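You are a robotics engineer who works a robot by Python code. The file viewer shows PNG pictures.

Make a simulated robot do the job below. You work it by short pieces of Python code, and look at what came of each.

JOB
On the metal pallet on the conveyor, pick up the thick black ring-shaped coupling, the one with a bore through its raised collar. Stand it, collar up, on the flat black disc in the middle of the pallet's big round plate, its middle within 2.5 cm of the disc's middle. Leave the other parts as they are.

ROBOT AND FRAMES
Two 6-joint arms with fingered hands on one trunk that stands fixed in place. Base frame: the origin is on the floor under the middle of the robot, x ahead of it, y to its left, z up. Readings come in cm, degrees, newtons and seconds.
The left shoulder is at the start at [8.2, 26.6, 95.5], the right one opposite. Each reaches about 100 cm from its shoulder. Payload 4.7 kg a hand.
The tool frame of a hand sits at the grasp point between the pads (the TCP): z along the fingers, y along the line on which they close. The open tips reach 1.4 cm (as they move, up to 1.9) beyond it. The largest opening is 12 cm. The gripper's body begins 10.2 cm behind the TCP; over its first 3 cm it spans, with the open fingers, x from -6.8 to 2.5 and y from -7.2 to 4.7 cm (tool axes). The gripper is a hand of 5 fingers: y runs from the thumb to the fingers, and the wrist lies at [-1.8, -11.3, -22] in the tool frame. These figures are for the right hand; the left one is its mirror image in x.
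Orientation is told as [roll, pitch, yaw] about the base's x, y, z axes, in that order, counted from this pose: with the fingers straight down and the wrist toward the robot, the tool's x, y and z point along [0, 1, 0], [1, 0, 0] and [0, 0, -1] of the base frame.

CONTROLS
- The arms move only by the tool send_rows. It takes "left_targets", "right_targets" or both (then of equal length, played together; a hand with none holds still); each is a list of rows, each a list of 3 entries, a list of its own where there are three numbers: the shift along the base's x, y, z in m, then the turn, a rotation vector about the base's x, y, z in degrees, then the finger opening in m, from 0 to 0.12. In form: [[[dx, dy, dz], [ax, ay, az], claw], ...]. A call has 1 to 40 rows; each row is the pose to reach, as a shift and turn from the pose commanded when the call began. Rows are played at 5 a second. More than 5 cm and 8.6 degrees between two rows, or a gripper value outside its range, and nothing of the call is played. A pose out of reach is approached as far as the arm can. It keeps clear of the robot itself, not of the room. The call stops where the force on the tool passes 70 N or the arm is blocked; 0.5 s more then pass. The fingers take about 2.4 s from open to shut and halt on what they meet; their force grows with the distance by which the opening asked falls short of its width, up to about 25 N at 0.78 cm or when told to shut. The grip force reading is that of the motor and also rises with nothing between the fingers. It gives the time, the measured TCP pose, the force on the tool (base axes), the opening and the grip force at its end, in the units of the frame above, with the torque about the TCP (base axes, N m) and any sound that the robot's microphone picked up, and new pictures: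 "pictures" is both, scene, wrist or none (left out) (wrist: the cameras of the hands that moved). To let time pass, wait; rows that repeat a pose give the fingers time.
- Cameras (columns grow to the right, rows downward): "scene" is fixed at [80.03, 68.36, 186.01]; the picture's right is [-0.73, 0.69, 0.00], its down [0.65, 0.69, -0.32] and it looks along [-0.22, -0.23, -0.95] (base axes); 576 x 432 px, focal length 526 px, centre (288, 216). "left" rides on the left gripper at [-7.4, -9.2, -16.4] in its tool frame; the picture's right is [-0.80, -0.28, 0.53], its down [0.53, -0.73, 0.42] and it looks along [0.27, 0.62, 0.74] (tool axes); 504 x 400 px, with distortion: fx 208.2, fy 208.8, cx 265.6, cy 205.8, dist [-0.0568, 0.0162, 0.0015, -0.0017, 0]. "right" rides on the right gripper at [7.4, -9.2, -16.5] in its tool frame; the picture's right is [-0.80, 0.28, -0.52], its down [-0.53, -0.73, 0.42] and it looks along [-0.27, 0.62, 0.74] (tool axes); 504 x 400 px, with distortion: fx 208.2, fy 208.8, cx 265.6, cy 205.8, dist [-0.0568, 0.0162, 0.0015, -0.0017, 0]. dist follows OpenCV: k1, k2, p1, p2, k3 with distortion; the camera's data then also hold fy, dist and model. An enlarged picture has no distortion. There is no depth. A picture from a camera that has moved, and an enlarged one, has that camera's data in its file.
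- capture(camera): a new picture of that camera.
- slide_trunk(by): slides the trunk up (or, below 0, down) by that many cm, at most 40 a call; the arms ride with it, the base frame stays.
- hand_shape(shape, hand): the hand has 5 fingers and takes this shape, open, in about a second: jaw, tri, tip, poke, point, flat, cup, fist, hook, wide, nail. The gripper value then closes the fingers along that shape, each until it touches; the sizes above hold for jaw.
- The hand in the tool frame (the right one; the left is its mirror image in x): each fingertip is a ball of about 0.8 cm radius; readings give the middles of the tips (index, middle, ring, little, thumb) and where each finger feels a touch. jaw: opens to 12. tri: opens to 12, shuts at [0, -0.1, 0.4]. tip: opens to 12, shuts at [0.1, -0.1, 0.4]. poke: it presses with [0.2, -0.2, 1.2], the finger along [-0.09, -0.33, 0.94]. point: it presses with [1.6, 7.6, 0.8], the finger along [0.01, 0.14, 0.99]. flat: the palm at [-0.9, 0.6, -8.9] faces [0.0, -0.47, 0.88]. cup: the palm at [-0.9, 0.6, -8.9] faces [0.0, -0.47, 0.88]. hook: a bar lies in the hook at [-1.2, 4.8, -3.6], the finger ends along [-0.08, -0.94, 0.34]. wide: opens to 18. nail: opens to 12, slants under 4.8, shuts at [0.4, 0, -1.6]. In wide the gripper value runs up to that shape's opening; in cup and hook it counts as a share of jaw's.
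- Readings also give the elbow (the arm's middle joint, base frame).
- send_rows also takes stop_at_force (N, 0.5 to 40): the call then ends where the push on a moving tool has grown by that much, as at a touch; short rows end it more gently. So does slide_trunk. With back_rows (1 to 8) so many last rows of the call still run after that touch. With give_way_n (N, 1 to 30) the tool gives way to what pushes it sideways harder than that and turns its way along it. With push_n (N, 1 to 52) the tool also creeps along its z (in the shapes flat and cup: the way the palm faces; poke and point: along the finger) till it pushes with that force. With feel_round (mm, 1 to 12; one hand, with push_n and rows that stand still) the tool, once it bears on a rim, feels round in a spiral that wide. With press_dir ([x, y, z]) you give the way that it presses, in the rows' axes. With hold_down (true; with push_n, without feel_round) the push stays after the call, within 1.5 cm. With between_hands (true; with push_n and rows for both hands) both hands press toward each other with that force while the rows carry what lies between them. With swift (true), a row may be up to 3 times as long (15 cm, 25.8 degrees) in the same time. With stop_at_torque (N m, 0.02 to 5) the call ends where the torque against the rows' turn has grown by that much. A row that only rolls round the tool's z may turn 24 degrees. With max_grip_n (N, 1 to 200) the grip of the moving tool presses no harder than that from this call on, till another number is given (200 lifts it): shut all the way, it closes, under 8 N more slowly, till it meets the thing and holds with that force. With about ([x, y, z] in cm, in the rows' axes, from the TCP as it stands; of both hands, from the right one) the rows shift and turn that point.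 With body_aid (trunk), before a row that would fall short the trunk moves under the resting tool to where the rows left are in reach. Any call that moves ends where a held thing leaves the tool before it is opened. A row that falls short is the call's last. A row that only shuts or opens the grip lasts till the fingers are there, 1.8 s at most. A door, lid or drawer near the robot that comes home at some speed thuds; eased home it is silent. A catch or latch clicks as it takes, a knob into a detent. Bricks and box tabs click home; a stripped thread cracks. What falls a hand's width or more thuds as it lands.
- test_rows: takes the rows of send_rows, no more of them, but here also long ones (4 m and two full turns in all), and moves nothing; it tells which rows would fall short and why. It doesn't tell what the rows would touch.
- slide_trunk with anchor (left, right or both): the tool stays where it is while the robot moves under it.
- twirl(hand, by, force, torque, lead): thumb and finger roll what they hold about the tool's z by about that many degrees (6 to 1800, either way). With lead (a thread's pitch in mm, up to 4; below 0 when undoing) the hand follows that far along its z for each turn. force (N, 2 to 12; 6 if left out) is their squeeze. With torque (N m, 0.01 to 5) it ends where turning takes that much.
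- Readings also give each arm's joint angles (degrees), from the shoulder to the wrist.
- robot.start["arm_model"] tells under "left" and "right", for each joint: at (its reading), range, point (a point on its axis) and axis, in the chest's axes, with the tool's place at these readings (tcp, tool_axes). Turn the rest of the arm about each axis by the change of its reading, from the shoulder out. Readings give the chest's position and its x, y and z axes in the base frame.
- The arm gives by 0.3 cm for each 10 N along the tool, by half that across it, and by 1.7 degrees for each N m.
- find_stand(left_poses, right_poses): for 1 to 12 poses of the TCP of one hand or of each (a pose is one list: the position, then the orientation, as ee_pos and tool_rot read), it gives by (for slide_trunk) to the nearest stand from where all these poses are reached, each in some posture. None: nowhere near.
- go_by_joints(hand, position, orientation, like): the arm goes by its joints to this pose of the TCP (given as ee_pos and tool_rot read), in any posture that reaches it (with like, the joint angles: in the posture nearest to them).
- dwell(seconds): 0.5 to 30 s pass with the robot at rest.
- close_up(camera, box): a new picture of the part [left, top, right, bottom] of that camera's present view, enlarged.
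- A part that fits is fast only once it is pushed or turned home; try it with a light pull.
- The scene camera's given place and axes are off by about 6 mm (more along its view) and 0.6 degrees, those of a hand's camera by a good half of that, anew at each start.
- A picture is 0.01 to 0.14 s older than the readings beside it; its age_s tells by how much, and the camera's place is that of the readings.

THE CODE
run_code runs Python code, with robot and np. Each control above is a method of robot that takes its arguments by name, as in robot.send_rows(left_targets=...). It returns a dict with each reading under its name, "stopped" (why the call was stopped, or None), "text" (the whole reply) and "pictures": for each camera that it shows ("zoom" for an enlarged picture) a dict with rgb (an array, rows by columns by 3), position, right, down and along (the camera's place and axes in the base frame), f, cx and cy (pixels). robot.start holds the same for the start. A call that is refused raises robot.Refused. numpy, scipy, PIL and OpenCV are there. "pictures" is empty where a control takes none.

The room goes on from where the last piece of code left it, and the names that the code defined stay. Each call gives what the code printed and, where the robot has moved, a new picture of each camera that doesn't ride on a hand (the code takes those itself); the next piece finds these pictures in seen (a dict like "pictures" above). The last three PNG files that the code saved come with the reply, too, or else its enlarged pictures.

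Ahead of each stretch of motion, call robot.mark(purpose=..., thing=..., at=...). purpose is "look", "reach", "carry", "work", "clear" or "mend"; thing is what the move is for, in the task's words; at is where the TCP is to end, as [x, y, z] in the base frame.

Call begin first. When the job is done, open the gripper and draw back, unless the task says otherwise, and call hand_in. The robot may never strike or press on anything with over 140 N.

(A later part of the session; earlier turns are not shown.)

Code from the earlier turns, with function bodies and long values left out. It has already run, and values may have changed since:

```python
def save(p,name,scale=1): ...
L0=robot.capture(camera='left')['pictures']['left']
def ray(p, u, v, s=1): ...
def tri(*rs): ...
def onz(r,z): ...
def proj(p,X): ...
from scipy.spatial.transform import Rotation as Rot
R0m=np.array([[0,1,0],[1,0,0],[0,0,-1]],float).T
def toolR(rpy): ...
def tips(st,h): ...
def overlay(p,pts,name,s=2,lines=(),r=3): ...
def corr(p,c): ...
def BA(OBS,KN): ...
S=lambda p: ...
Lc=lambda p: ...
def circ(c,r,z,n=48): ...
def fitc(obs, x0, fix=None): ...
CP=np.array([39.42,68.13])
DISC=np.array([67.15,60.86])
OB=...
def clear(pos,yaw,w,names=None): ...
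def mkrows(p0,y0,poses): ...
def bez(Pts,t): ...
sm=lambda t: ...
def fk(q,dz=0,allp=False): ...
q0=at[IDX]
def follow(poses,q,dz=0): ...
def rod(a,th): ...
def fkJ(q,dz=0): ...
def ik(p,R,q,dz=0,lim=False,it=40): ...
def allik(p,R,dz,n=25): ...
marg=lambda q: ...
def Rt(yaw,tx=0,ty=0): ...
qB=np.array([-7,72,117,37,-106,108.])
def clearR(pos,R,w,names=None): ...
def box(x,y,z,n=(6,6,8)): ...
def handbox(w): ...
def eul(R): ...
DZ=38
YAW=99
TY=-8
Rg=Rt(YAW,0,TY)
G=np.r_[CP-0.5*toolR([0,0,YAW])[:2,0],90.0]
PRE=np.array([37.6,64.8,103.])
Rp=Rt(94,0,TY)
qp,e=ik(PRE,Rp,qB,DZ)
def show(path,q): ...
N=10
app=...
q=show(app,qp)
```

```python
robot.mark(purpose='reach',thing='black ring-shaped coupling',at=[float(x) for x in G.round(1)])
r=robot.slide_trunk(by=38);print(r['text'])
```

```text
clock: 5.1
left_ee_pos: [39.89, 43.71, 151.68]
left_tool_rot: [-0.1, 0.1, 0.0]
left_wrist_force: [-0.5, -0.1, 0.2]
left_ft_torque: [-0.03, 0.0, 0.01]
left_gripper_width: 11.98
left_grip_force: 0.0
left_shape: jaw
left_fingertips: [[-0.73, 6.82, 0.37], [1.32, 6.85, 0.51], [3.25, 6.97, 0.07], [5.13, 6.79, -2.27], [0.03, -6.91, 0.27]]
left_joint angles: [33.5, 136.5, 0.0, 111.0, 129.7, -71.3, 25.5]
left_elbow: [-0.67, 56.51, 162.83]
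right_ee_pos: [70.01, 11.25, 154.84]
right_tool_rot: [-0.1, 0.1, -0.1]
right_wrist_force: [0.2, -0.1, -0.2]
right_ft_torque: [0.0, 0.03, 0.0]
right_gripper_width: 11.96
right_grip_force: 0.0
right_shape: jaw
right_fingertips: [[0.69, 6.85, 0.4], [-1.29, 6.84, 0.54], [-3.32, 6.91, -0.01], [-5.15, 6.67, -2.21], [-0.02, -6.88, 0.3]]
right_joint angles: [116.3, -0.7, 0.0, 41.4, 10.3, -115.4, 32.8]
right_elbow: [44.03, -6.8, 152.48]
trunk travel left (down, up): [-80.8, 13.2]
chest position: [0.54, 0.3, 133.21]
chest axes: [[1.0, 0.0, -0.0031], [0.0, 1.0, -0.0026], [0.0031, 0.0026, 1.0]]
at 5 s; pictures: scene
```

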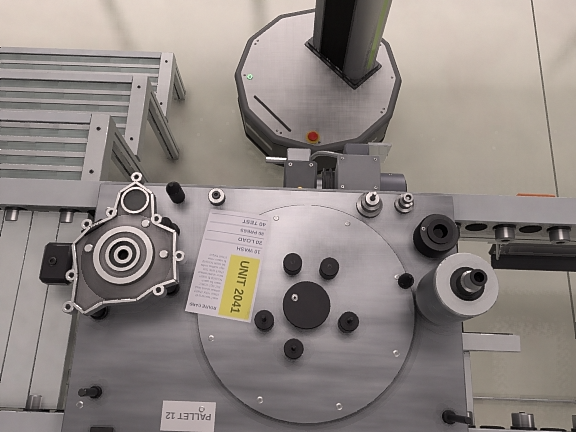

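```python
L1=robot.capture(camera='left')['pictures']['left']
like=[float(x) for x in np.insert(qp,2,0)]
r=robot.go_by_joints(hand='left',position=[float(x) for x in PRE],orientation=[-8,0,94],like=like);print(r['text'])
L2=robot.capture(camera='left')['pictures']['left']
lines=[circ(CP,2.38,92.05),circ(CP,3.6,91.15),circ(CP,3.75,86.5),circ((47.83,76.94),5.02,103.5),circ((38.35,59.3),1.9,87.5),circ(DISC,4.25,90.3)]
overlay(Lc(L2),tips(r,'left'),'l2.png',2,lines)
```

```text
clock: 9.8
left_ee_pos: [37.55, 64.71, 103.06]
left_tool_rot: [-7.9, -0.1, 93.9]
left_wrist_force: [0.4, 0.4, 0.3]
left_ft_torque: [-0.02, 0.02, 0.0]
left_gripper_width: 11.96
left_grip_force: 0.1
left_shape: jaw
left_fingertips: [[-0.73, 6.82, 0.37], [1.32, 6.85, 0.51], [3.25, 6.97, 0.07], [5.13, 6.79, -2.27], [0.03, -6.91, 0.27]]
left_joint angles: [-15.5, 87.2, 0.0, 130.8, 45.9, -99.8, 133.4]
left_elbow: [5.8, 69.4, 130.76]
right_ee_pos: [70.2, 11.43, 154.8]
right_tool_rot: [-0.1, 0.1, -0.1]
right_wrist_force: [0.0, -0.2, -0.7]
right_ft_torque: [0.01, -0.01, -0.01]
right_gripper_width: 11.96
right_grip_force: 0.2
right_shape: jaw
right_fingertips: [[0.69, 6.85, 0.4], [-1.29, 6.84, 0.54], [-3.32, 6.91, -0.01], [-5.15, 6.67, -2.21], [-0.02, -6.88, 0.3]]
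right_joint angles: [116.0, -0.6, 0.0, 42.0, 10.3, -115.8, 32.8]
right_elbow: [44.16, -7.1, 152.48]
trunk travel left (down, up): [-80.8, 13.2]
chest position: [0.34, 0.43, 133.3]
chest axes: [[1.0, 0.0, -0.0034], [0.0, 1.0, -0.0031], [0.0034, 0.0031, 1.0]]
at 10 s; pictures: scene, l2.png
```

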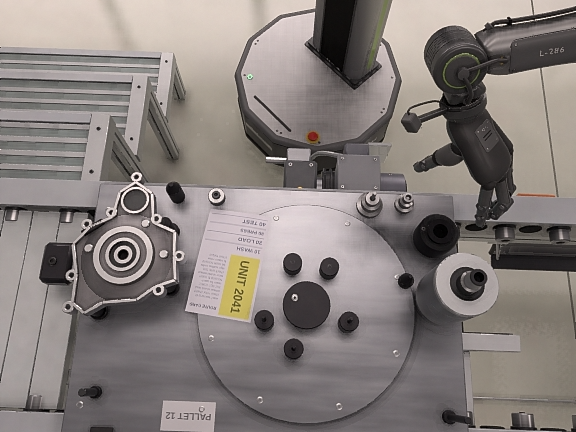

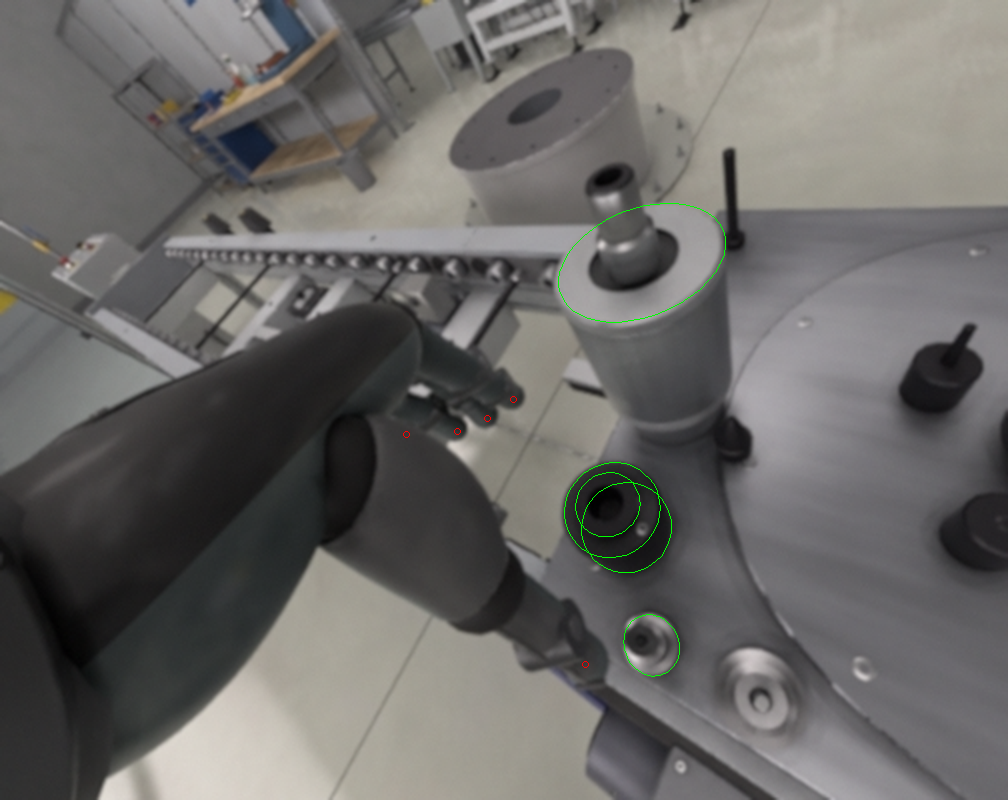

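```python
zl4=robot.close_up(camera='left',box=[265,220,360,296])['pictures']['zoom']
q4=Lc(zl4);q4['rgb']=(255*(q4['rgb']/255.)**0.6).astype(np.uint8)
overlay(q4,[],'zl4.png',2,lines[:3])
def mkrows(pc,Rc,path):
    return [[[float(x) for x in (np.array(p)-pc)/100],[float(x) for x in Rot.from_matrix(R@Rc.T).as_rotvec(degrees=True)],float(w/100)] for p,R,w in path]
rows=mkrows(PRE,Rp,app)
print(robot.test_rows(left_targets=rows)['text'])
```

```text
every row is in reach
left fingertips at the last pose, as now bent (base frame): [[39.6, 75.0, 89.7], [37.6, 74.7, 89.3], [35.6, 74.5, 89.5], [33.6, 74.0, 91.5], [41.0, 61.4, 89.7]]
at 10 s; pictures: scene, zl4.png
```

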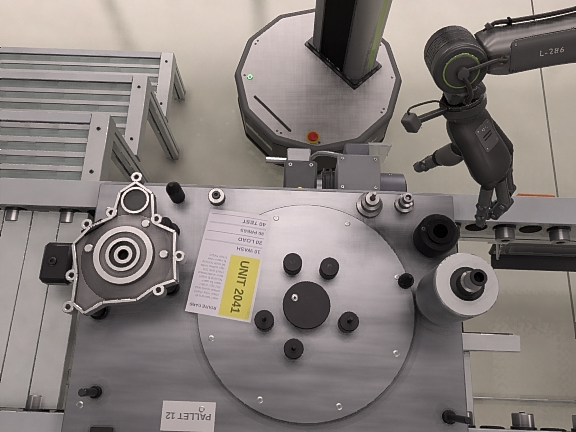

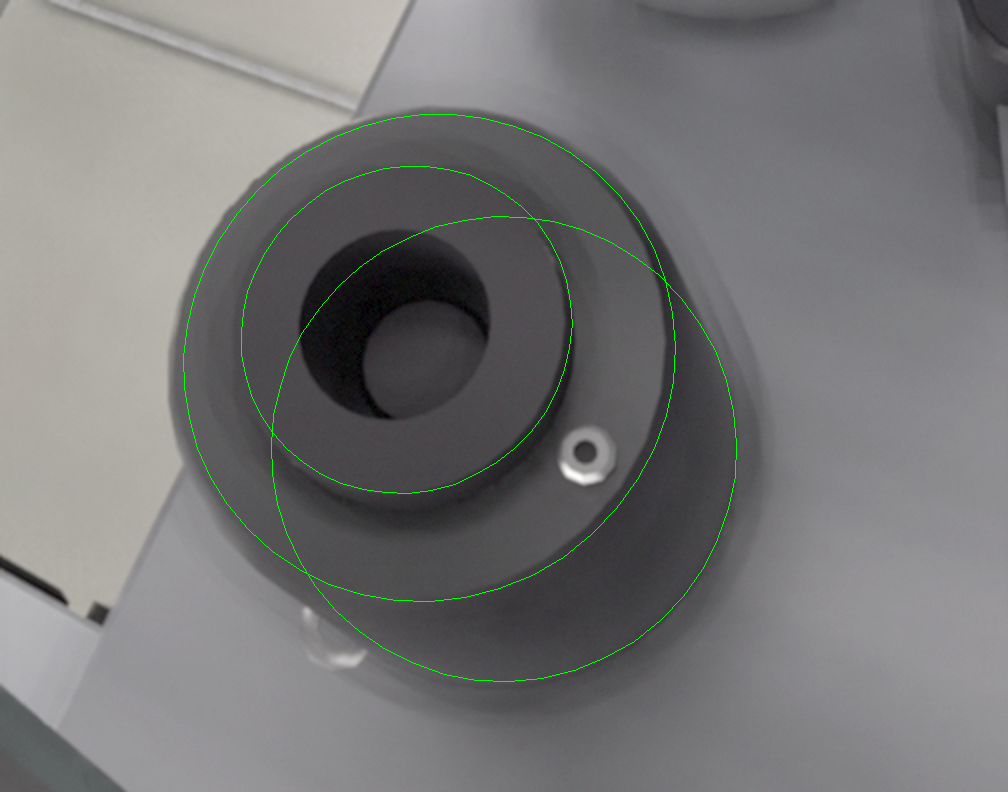

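```python
G=G+[-0.15,0,0]
N=11;app=[(bez([PRE,[39.2,67.8,100.5],G+[0,0,8],G],sm(i/N)),Rt(94+(YAW-94)*sm(i/N*1.6),0,TY),12-1.8*sm(i/N*1.6)) for i in range(1,N+1)]
r=robot.send_rows(left_targets=mkrows(PRE,Rp,app),pictures='wrist');print(r['text'])
L3=r['pictures']['left'];overlay(Lc(L3),tips(r,'left'),'l3.png',2,lines[:3]);print(tips(r,'left').round(1))
zz=robot.close_up(camera='scene',box=[380,170,510,300])['pictures']['zoom'];save(zz,'zz.png',2)
```

```text
clock: 12.4
left_ee_pos: [39.75, 68.19, 89.99]
left_tool_rot: [-7.7, 0.1, 98.8]
left_wrist_force: [-0.1, -0.3, 0.0]
left_ft_torque: [-0.01, 0.02, -0.02]
left_gripper_width: 10.28
left_grip_force: 0.0
left_shape: jaw
left_fingertips: [[-0.71, 5.92, 0.53], [1.36, 5.93, 0.51], [3.32, 5.94, 0.04], [5.16, 5.98, -1.94], [0.01, -6.03, 0.46]]
left_joint angles: [-9.6, 59.5, 0.0, 114.5, 21.7, -102.9, 114.2]
left_elbow: [4.67, 63.77, 111.71]
right_ee_pos: [70.19, 11.43, 154.8]
right_tool_rot: [-0.1, 0.1, -0.1]
right_wrist_force: [-0.3, -0.1, -1.0]
right_ft_torque: [0.0, -0.01, 0.02]
right_gripper_width: 11.96
right_grip_force: 0.1
right_shape: jaw
right_fingertips: [[0.69, 6.85, 0.4], [-1.29, 6.84, 0.54], [-3.32, 6.91, -0.01], [-5.15, 6.67, -2.21], [-0.02, -6.88, 0.3]]
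right_joint angles: [116.1, -0.7, 0.0, 42.0, 10.3, -115.8, 32.8]
right_elbow: [44.16, -7.1, 152.48]
left joints allow a turn about the tool's z of: [90.0, -20.0]
trunk travel left (down, up): [-80.8, 13.2]
chest position: [0.34, 0.42, 133.3]
chest axes: [[1.0, 0.0, -0.0034], [0.0, 1.0, -0.0031], [0.0034, 0.0031, 1.0]]
[[39.6 74.2 89.5]
 [37.6 73.9 89.3]
 [35.6 73.6 89.5]
 [33.5 73.3 91.2]
 [40.7 62.2 89.5]]
at 12 s; pictures: scene, l3.png, zz.png
```

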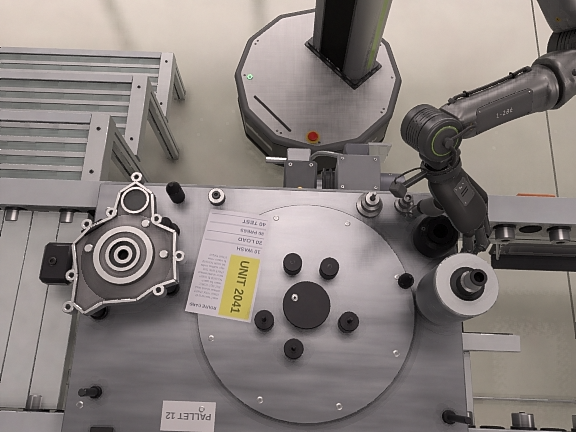

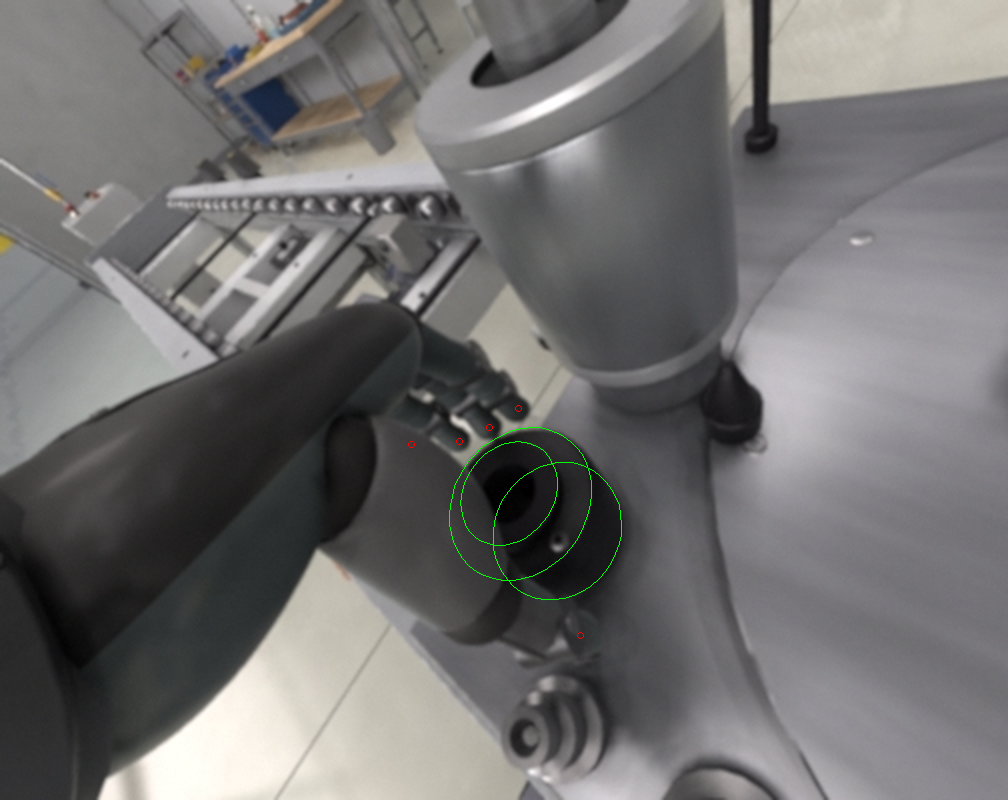

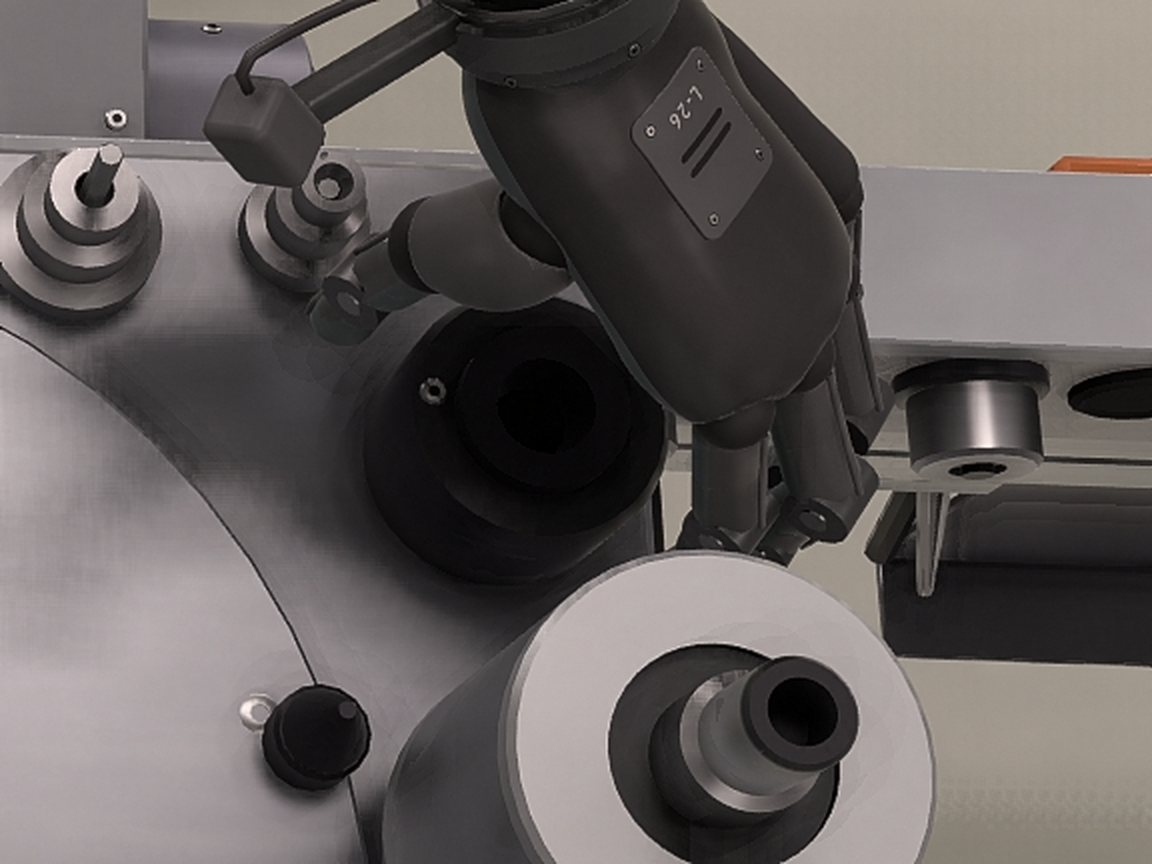

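```python
r=robot.send_rows(left_targets=[[[0,0,0],[0,0,0],0.05]]*2,pictures='wrist')
def lt(r): print('\n'.join(l for l in r['text'].split('\n') if not l.startswith(('right_','chest','trunk'))), '\nstopped',r['stopped'])
lt(r)
L4=r['pictures']['left'];q4=Lc(L4);q4['rgb']=(255*(q4['rgb']/255.)**0.6).astype(np.uint8);overlay(q4,tips(r,'left'),'l4.png',2,lines[:3]);print(tips(r,'left').round(1))
zz=robot.close_up(camera='scene',box=[380,170,510,300])['pictures']['zoom'];zz=S(zz);zz['rgb']=(255*(zz['rgb']/255.)**0.6).astype(np.uint8);overlay(zz,tips(r,'left'),'zz.png',2,lines[:3])
```

```text
clock: 14.1
left_ee_pos: [39.72, 68.05, 89.87]
left_tool_rot: [-7.7, 0.1, 98.7]
left_wrist_force: [0.0, -0.3, 0.0]
left_mean force: [-0.27, -0.06, -0.05]
left_ft_torque: [0.02, -0.03, -0.05]
left_gripper_width: 6.69
left_grip_force: 24.8
left_shape: jaw
left_fingertips: [[-0.76, 4.3, 0.48], [1.4, 4.37, 0.51], [3.28, 3.76, 0.02], [5.05, 3.93, -1.44], [-0.04, -4.38, 0.33]]
left_touch: [[-0.61, 3.7, 0.48], [1.12, 3.83, 0.44], [2.72, 3.21, 0.13], -, [-0.07, -3.8, 0.33]]
left_joint angles: [-9.7, 59.3, 0.0, 114.6, 21.5, -102.9, 114.1]
left_elbow: [4.38, 63.32, 111.45]
left joints allow a turn about the tool's z of: [90.0, -20.0] 
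stopped None
[[39.9 72.4 89.5]
 [37.8 72.2 89.2]
 [35.9 71.3 89.4]
 [34.  71.1 90.6]
 [40.5 63.7 89.6]]
at 14 s; pictures: scene, l4.png, zz.png
```

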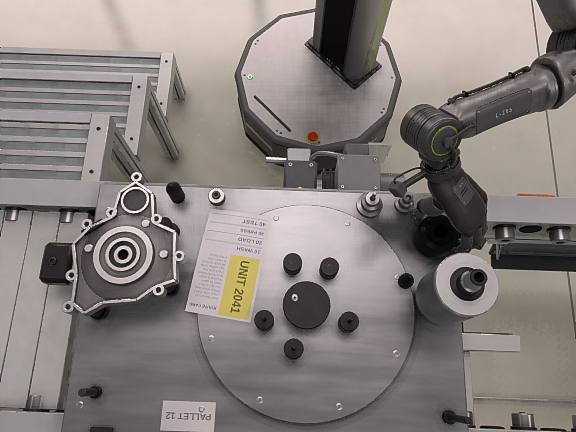

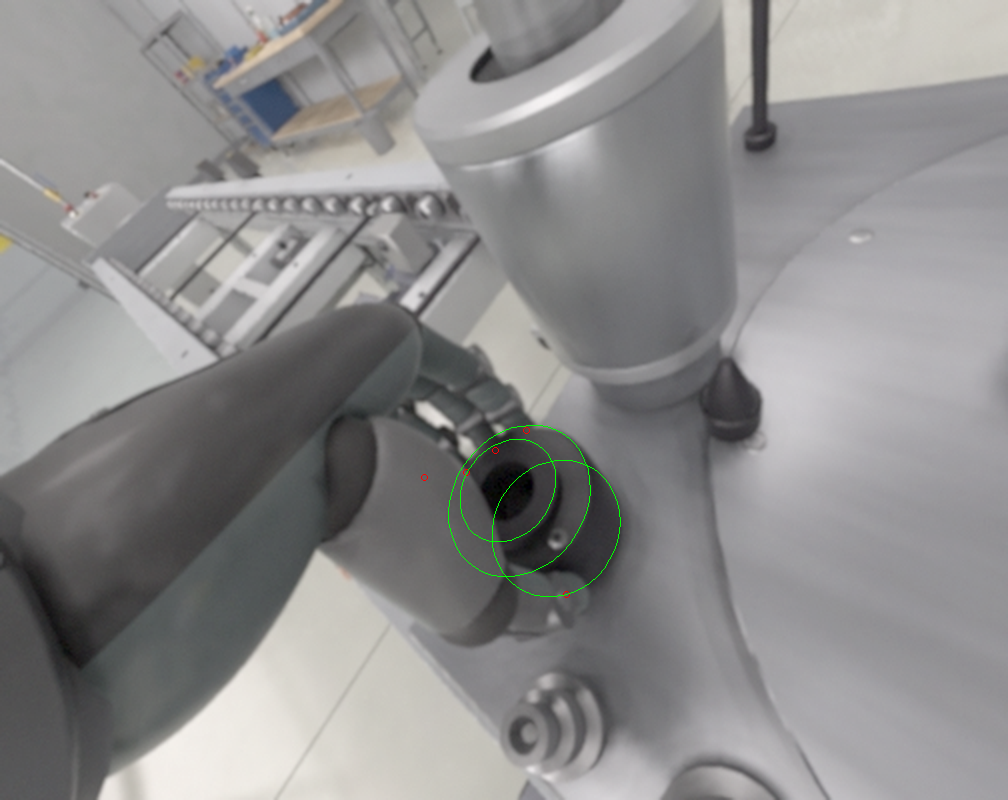

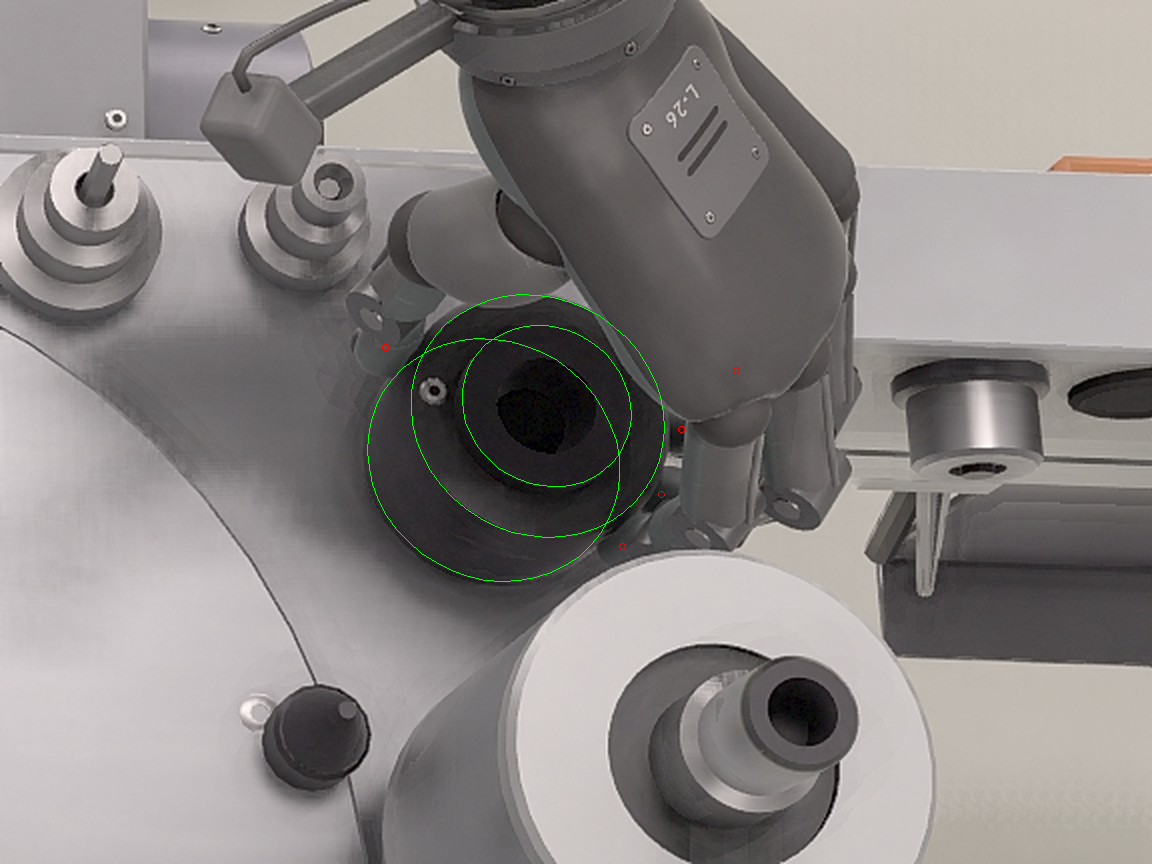

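```python
YP=50
off=np.array([0.45,0,0])  # coupling axis in the level hand frame
PL=np.r_[DISC-0.45*toolR([0,0,YP])[:2,0],93.7]
robot.mark(purpose='carry',thing='black ring-shaped coupling',at=[float(x) for x in PL.round(1)])
rG=r
N=7;UP=G+[0,0,6.5]
r=robot.send_rows(left_targets=[[[0,0,0.065*float(sm(i/N))],[0,0,0],0.05] for i in range(1,N+1)],pictures='wrist');lt(r)
def gam(p,g=.6): q=dict(p);q['rgb']=(255*(p['rgb']/255.)**g).astype(np.uint8);return q
def cpl(r):
    # coupling circles as if fixed in the hand since the grasp
    Ra,pa=toolR(rG['left_tool_rot']),np.array(rG['left_ee_pos']);Rb,pb=toolR(r['left_tool_rot']),np.array(r['left_ee_pos'])
    return [(L-pa)@Ra@Rb.T+pb for L in lines[:3]]
L5=r['pictures']['left'];overlay(gam(Lc(L5)),[],'l5.png',2,cpl(r))
zz=robot.close_up(camera='scene',box=[380,170,510,300])['pictures']['zoom'];overlay(gam(S(zz)),[],'zz.png',2,cpl(r))
```

```text
clock: 15.9
left_ee_pos: [39.62, 68.17, 96.39]
left_tool_rot: [-7.8, 0.2, 98.8]
left_wrist_force: [0.4, 0.1, -15.7]
left_ft_torque: [0.02, -0.08, -0.01]
left_gripper_width: 6.56
left_grip_force: 25.0
left_shape: jaw
left_fingertips: [[-0.76, 4.3, 0.48], [1.38, 4.31, 0.5], [3.28, 3.76, 0.02], [5.01, 3.79, -1.48], [-0.04, -4.38, 0.33]]
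left_touch: [[-0.59, 3.68, 0.47], [1.2, 3.84, 0.5], [2.7, 3.21, 0.08], -, [-0.1, -3.82, 0.41]]
left_joint angles: [-9.9, 70.7, 0.0, 120.0, 33.3, -105.0, 121.6]
left_elbow: [5.43, 67.18, 119.08]
left joints allow a turn about the tool's z of: [80.0, -10.0] 
stopped None
at 16 s; pictures: scene, l5.png, zz.png
```

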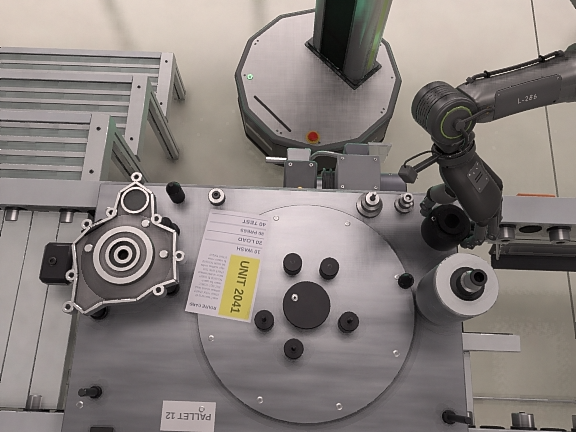

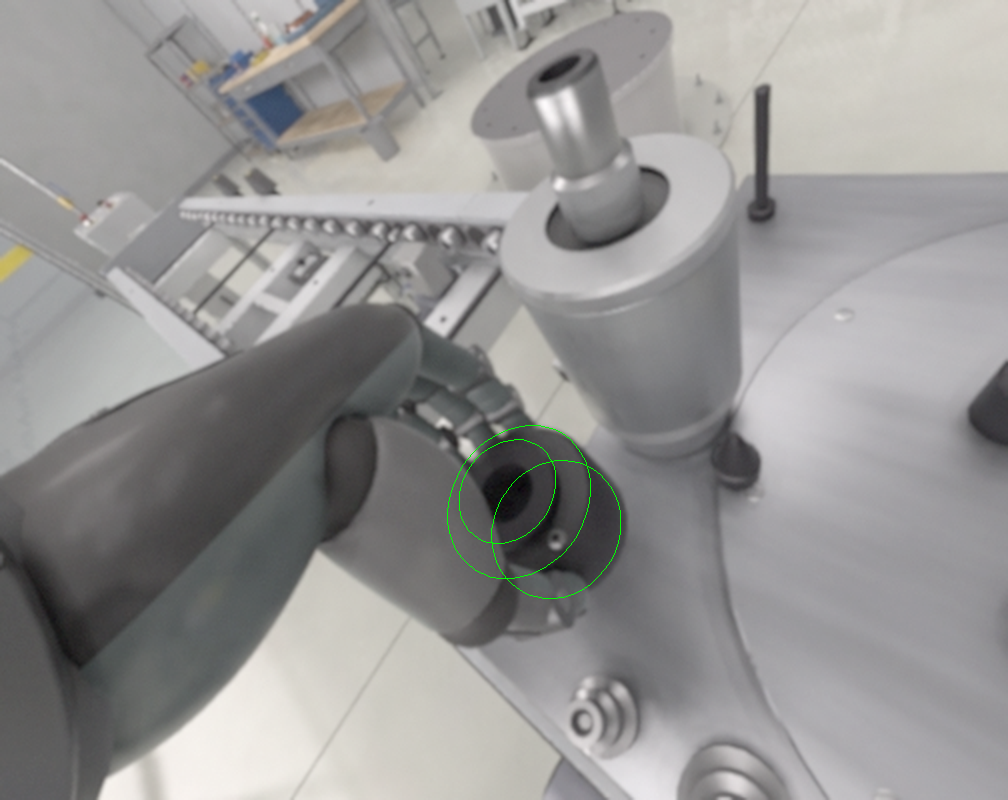

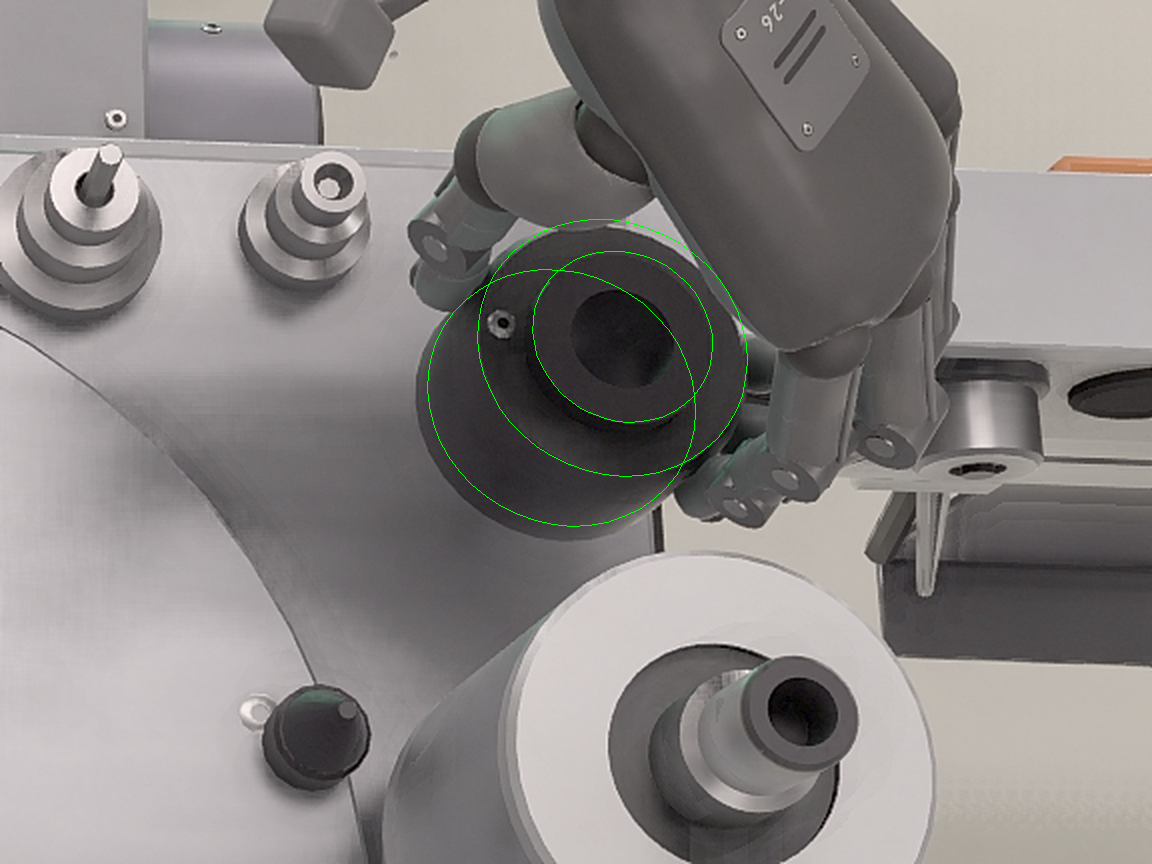

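```python
OV=PL+[0,0,3.0]
N=20;car=[]
for i in range(1,N+1):
    s=sm(i/N)
    p=bez([UP,UP+[0,-6,4.5],[45,58.5,101.5],[58,59,101.5],OV+[0,0,4],OV],s)
    car.append((p,Rt(YAW+(YP-YAW)*sm(0.08+s*1.05)*(1 if i>1 else .3),0,TY),7.5))
q=show(car,np.array([-9.9,70.7,120,33.3,-105,121.6]))
for p,R,w in car:
    c=p+0.45*R[:,0];zb=p[2]-3.6;o={}
    for n,(x,y,rr,t) in OB.items():
        dr=np.hypot(c[0]-x,c[1]-y)-rr-3.85;dz=zb-t;o[n]=round(float(np.hypot(dr,dz) if dr>0 and dz>0 else max(dr,dz)),1)
    k=sorted(o,key=o.get)[:2];print({n:o[n] for n in k},end=' ')
rows=mkrows(UP,Rg,[(p,R,5) for p,R,w in car])
print(robot.test_rows(left_targets=rows+mkrows(UP,Rg,[(PL-[0,0,1],Rt(YP,0,TY),5)]))['text'])
```

```text
[39.8 68.  96.7] [-8.  0. 99.] 7.5 [  -9.   70.  119.   33. -105.  121.] 0.0 10 {'rotor': 2.4, 'pin2': 4.0, 'shaft': 5.7}
[39.8 67.4 97.1] [-8.  0. 97.] 7.5 [  -9.   71.  120.   33. -105.  121.] 0.0 10 {'rotor': 2.4, 'pin2': 4.3, 'shaft': 5.7}
[40.  66.5 97.7] [-8.  0. 96.] 7.5 [  -9.   71.  122.   34. -106.  120.] 0.0 8 {'rotor': 2.4, 'pin2': 4.8, 'pin1': 5.1}
[40.4 65.4 98.4] [-8.  0. 94.] 7.5 [  -8.   71.  124.   34. -107.  120.] 0.0 7 {'rotor': 2.4, 'pin1': 4.5, 'pin2': 5.5}
[41.1 64.1 99.2] [-8.  0. 92.] 7.5 [  -7.   70.  125.   34. -108.  117.] 0.0 6 {'rotor': 2.4, 'pin1': 4.2, 'shaft': 5.7}
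[42.3 62.9 99.8] [-8.  0. 88.] 7.5 [  -4.   69.  126.   33. -109.  114.] 0.0 6 {'rotor': 2.5, 'pin1': 4.3, 'shaft': 5.8}
[ 44.1  61.9 100.3] [-8.  0. 83.] 7.5 [  -2.   67.  126.   32. -109.  109.] 0.0 6 {'rotor': 3.1, 'pin1': 4.5, 'small': 5.6}
[ 46.4  61.  100.7] [-8.  0. 78.] 7.5 [   1.   65.  125.   30. -108.  102.] 0.0 7 {'rotor': 3.6, 'pin1': 4.9, 'small': 5.5}
[ 49.2  60.3 100.9] [-8.  0. 73.] 7.5 [   4.   63.  122.   29. -105.   95.] 0.0 9 {'rotor': 3.3, 'small': 5.2, 'pin1': 5.3}
[ 52.3  59.9 101. ] [-8.  0. 67.] 7.5 [   7.   60.  118.   28. -103.   87.] 0.0 12 {'rotor': 3.8, 'small': 4.7, 'pin1': 6.6}
[ 55.5  59.8 100.9] [-8.  0. 62.] 7.5 [ 11.  58. 114.  27. -99.  79.] 0.0 15 {'rotor': 4.7, 'small': 5.8, 'b': 7.3}
[ 58.6  59.8 100.7] [-8.  0. 57.] 7.5 [ 14.  56. 109.  27. -96.  72.] 0.0 19 {'b': 5.8, 'rotor': 6.8, 'small': 7.5}
[ 61.4  59.9 100.3] [-8.  0. 54.] 7.5 [ 17.  54. 104.  26. -93.  66.] 0.0 22 {'b': 4.1, 'p2': 6.9, 'p1': 7.6}
[63.7 60.1 99.7] [-8.  0. 51.] 7.5 [ 19.  52.  99.  26. -90.  62.] 0.0 24 {'b': 3.1, 'p2': 6.4, 'c': 6.5}
[65.4 60.3 99.1] [-8.  0. 50.] 7.5 [ 21.  50.  96.  25. -88.  59.] 0.0 26 {'b': 3.1, 'c': 4.8, 'p2': 5.9}
[66.5 60.4 98.5] [-8.  0. 50.] 7.5 [ 22.  49.  93.  23. -87.  57.] 0.0 28 {'b': 3.3, 'c': 3.6, 'p1': 5.3}
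[67.2 60.5 97.8] [-8.  0. 50.] 7.5 [ 23.  48.  92.  23. -86.  56.] 0.0 29 {'c': 2.7, 'b': 3.2, 'p1': 4.6}
[67.4 60.6 97.2] [-8.  0. 50.] 7.5 [ 23.  47.  91.  22. -85.  56.] 0.01 29 {'c': 2.2, 'b': 2.7, 'p1': 4.1}
[67.5 60.6 96.8] [-8.  0. 50.] 7.5 [ 23.  47.  90.  22. -85.  56.] 0.0 30 {'c': 1.9, 'b': 2.4, 'p1': 3.7}
[67.5 60.6 96.7] [-8.  0. 50.] 7.5 [ 23.  47.  90.  22. -85.  56.] 0.0 30 {'c': 1.8, 'b': 2.3, 'p1': 3.6}
{'rotor': 3.4, 'pin2': 4.1} {'rotor': 3.9, 'pin2': 3.9} {'pin2': 3.8, 'rotor': 4.5} {'pin2': 4.1, 'rotor': 5.1} {'pin2': 4.7, 'pin1': 4.9} {'pin1': 4.0, 'pin2': 5.3} {'pin1': 3.5, 'pin2': 5.9} {'pin1': 3.6, 'small': 5.6} {'pin1': 4.3, 'small': 5.5} {'small': 5.7, 'pin1': 5.8} {'p2': 6.0, 'small': 6.6} {'p2': 5.8, 'b': 6.1} {'b': 4.7, 'p2': 5.4} {'b': 3.9, 'p2': 4.8} {'b': 3.6, 'p2': 4.3} {'b': 3.6, 'p2': 3.9} {'p2': 3.7, 'b': 3.7} {'p2': 3.4, 'p1': 3.5} {'p2': 3.2, 'p1': 3.3} {'p1': 3.2, 'p2': 3.2} every row is in reach
left fingertips at the last pose, as now bent (base frame): [[70.8, 63.4, 92.3], [69.2, 64.7, 92.0], [67.4, 65.5, 92.2], [66.0, 66.8, 93.5], [64.7, 57.2, 92.3]]
at 16 s; pictures: scene
```

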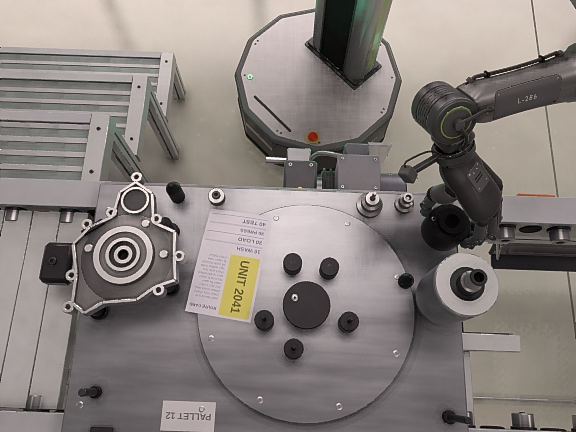

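```python
r=robot.send_rows(left_targets=rows,pictures='wrist');lt(r)
L6=r['pictures']['left'];overlay(gam(Lc(L6)),[],'l6.png',2,cpl(r)+[circ(DISC,4.25,90.3)])
zz=robot.close_up(camera='scene',box=[240,240,380,370])['pictures']['zoom'];overlay(gam(S(zz)),[],'zz.png',2,cpl(r)+[circ(DISC,4.25,90.3)])
print([L[:-1].mean(0).round(2) for L in cpl(r)])
```

```text
clock: 20.9
left_ee_pos: [67.33, 60.4, 96.66]
left_tool_rot: [-8.1, 0.2, 50.1]
left_wrist_force: [-0.6, -0.8, -15.7]
left_ft_torque: [-0.01, -0.03, -0.02]
left_gripper_width: 6.54
left_grip_force: 25.4
left_shape: jaw
left_fingertips: [[-0.76, 4.3, 0.48], [1.38, 4.31, 0.5], [3.3, 3.48, 0.05], [5.01, 3.79, -1.48], [-0.04, -4.38, 0.33]]
left_touch: [[-0.55, 3.7, 0.46], [1.19, 3.78, 0.55], [2.78, 3.09, -0.03], -, [-0.15, -3.82, 0.46]]
left_joint angles: [22.3, 47.1, 0.0, 92.3, 21.7, -85.8, 56.9]
left_elbow: [24.72, 56.61, 108.15]
left joints allow a turn about the tool's z of: [130.0, -50.0] 
stopped None
[array([67.18, 60.69, 98.84]), array([67.19, 60.69, 97.94]), array([67.21, 60.66, 93.29])]
at 21 s; pictures: scene, l6.png, zz.png
```

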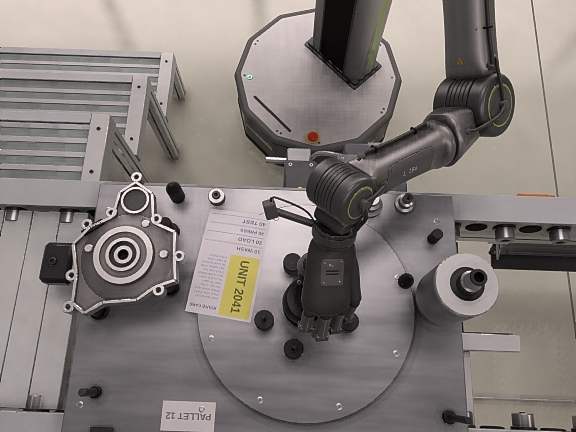

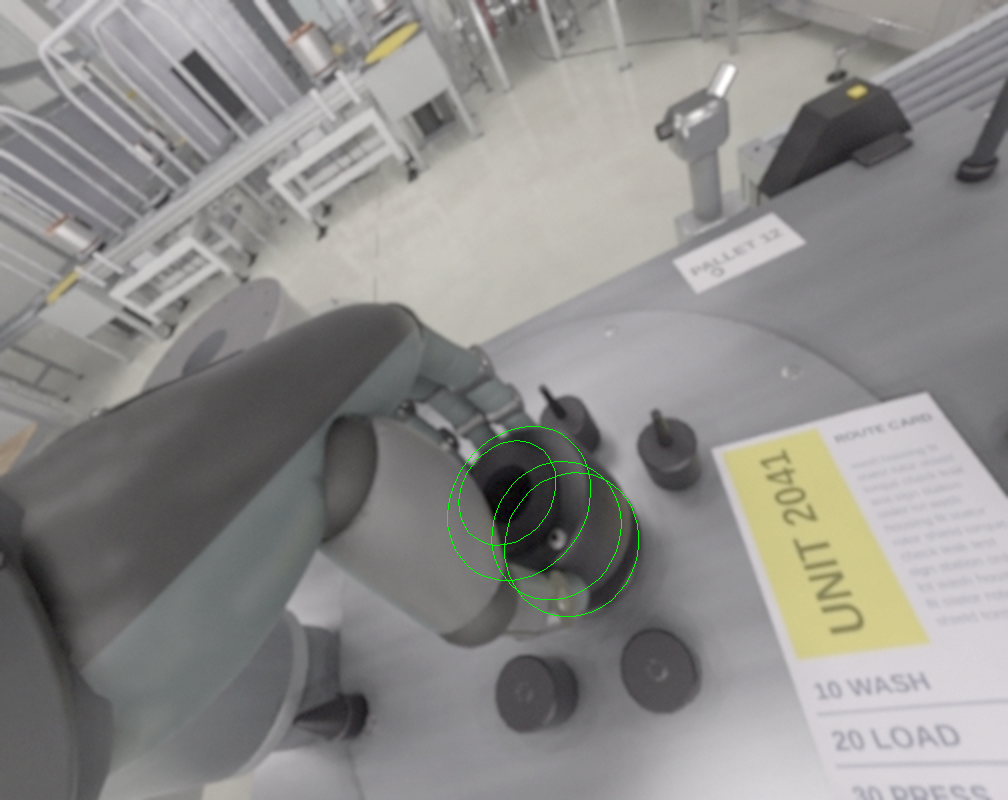

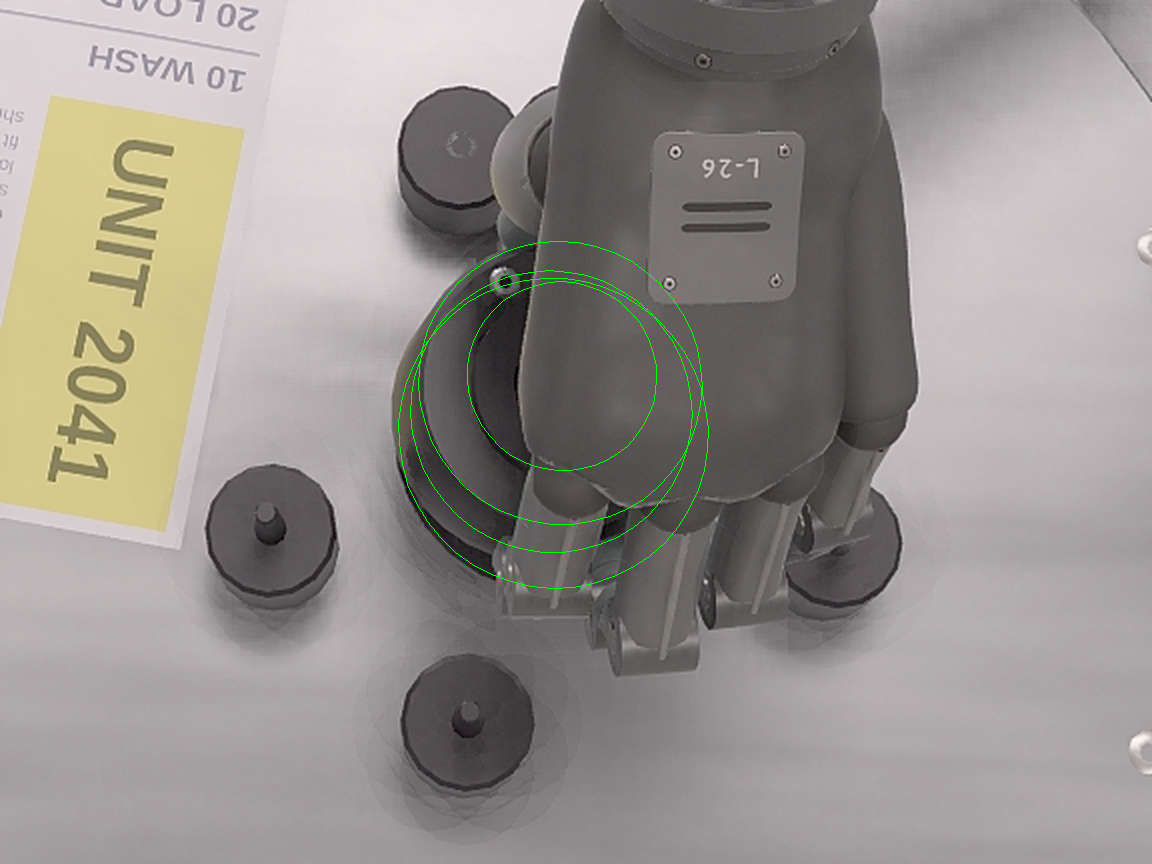

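```python
dzs=[0.4,0.9,1.4,1.8,2.1]+list(np.arange(2.3,4.6,0.2))
rows=[[[0,0.0015*min(1,d/1.4),-float(d)/100],[0,0,0],0.05] for d in dzs]
r=robot.send_rows(left_targets=rows,stop_at_force=8,pictures='wrist');lt(r)
L7=r['pictures']['left'];overlay(gam(Lc(L7)),[],'l7.png',2,cpl(r)+[circ(DISC,4.25,90.3)])
print([L[:-1].mean(0).round(2) for L in cpl(r)],tips(r,'left').round(1))
zl=robot.close_up(camera='left',box=[205,195,355,335])['pictures']['zoom'];save(gam(zl),'zl.png',2)
```

```text
clock: 23.4
left_ee_pos: [67.48, 60.74, 94.37]
left_tool_rot: [-7.7, -0.1, 50.2]
left_wrist_force: [0.9, -1.3, -12.3]
left_ft_torque: [0.11, 0.07, -0.04]
left_gripper_width: 6.51
left_grip_force: 25.3
left_shape: jaw
left_fingertips: [[-0.79, 4.21, 0.59], [1.29, 4.27, 0.49], [3.3, 3.48, 0.05], [5.01, 3.79, -1.48], [-0.04, -4.38, 0.33]]
left_touch: [[-0.71, 3.68, 0.54], [1.09, 3.82, 0.46], [2.72, 2.96, 0.1], -, [-0.15, -3.82, 0.35]]
left_joint angles: [21.3, 45.5, 0.0, 90.3, 19.8, -83.2, 56.1]
left_elbow: [24.55, 55.89, 107.22]
left joints allow a turn about the tool's z of: [120.0, -60.0]
stopped in row 10 (left hand): the force on the tool changed by as much as was asked; the commanded pose now lies on the row's line, as far along as the tool got 
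stopped stopped in row 10 (left hand): the force on the tool changed by as much as was asked; the commanded pose now lies on the row's line, as far along as the tool got
[array([67.34, 61.01, 96.55]), array([67.34, 61.01, 95.65]), array([67.35, 61.03, 91.  ])] [[70.8 63.4 93.9]
 [69.3 64.8 93.7]
 [67.2 65.5 93.9]
 [65.9 67.  95.2]
 [64.7 57.3 94. ]]
at 23 s; pictures: scene, l7.png, zl.png
```

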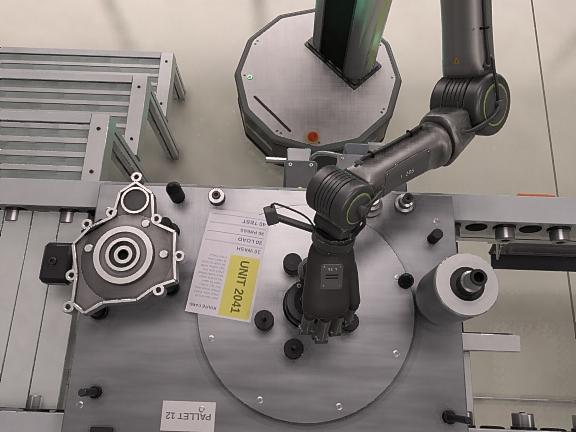

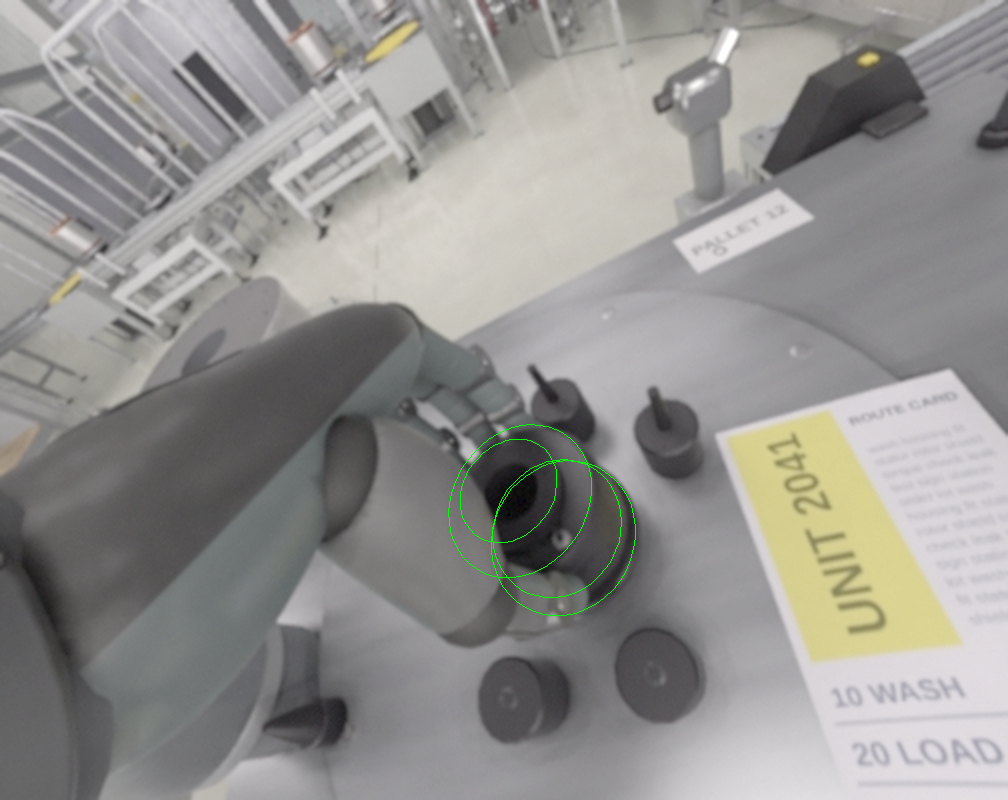

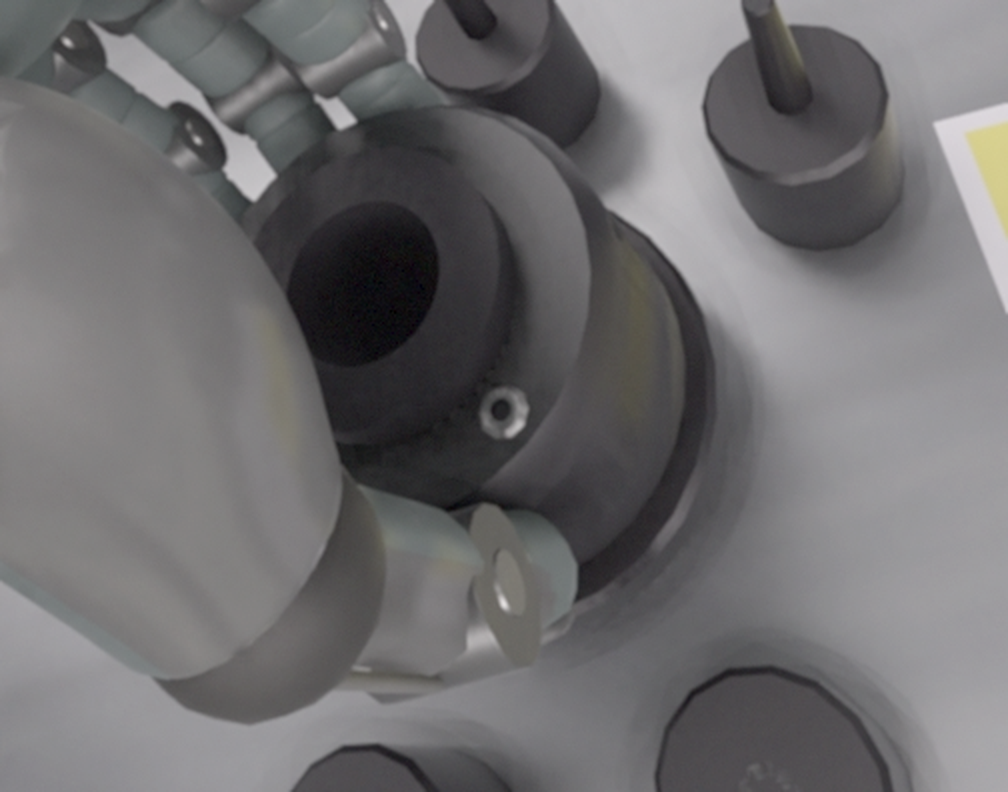

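```python
rows=[[[0,0,-d/100],[0,0,0],0.05] for d in (0.12,0.24,0.36,0.48)]
r=robot.send_rows(left_targets=rows,stop_at_force=15);lt(r)
zl=robot.close_up(camera='left',box=[205,195,355,335])['pictures']['zoom'];save(gam(zl),'zl.png',2)
```

```text
clock: 24.3
left_ee_pos: [67.45, 60.7, 94.33]
left_tool_rot: [-7.7, -0.3, 50.1]
left_wrist_force: [-1.4, -1.5, -6.6]
left_ft_torque: [0.17, 0.01, 0.05]
left_gripper_width: 6.51
left_grip_force: 25.2
left_shape: jaw
left_fingertips: [[-0.79, 4.21, 0.59], [1.29, 4.27, 0.49], [3.3, 3.48, 0.05], [5.01, 3.79, -1.48], [0.11, -4.41, 0.4]]
left_touch: [[-0.73, 3.71, 0.44], [1.14, 3.85, 0.47], [2.65, 2.98, 0.15], -, [-0.11, -3.79, 0.42]]
left_joint angles: [21.3, 45.3, 0.0, 90.2, 19.5, -82.9, 56.1]
left_elbow: [24.46, 56.02, 106.94]
left joints allow a turn about the tool's z of: [120.0, -70.0] 
stopped None
at 24 s; pictures: scene, zl.png
```

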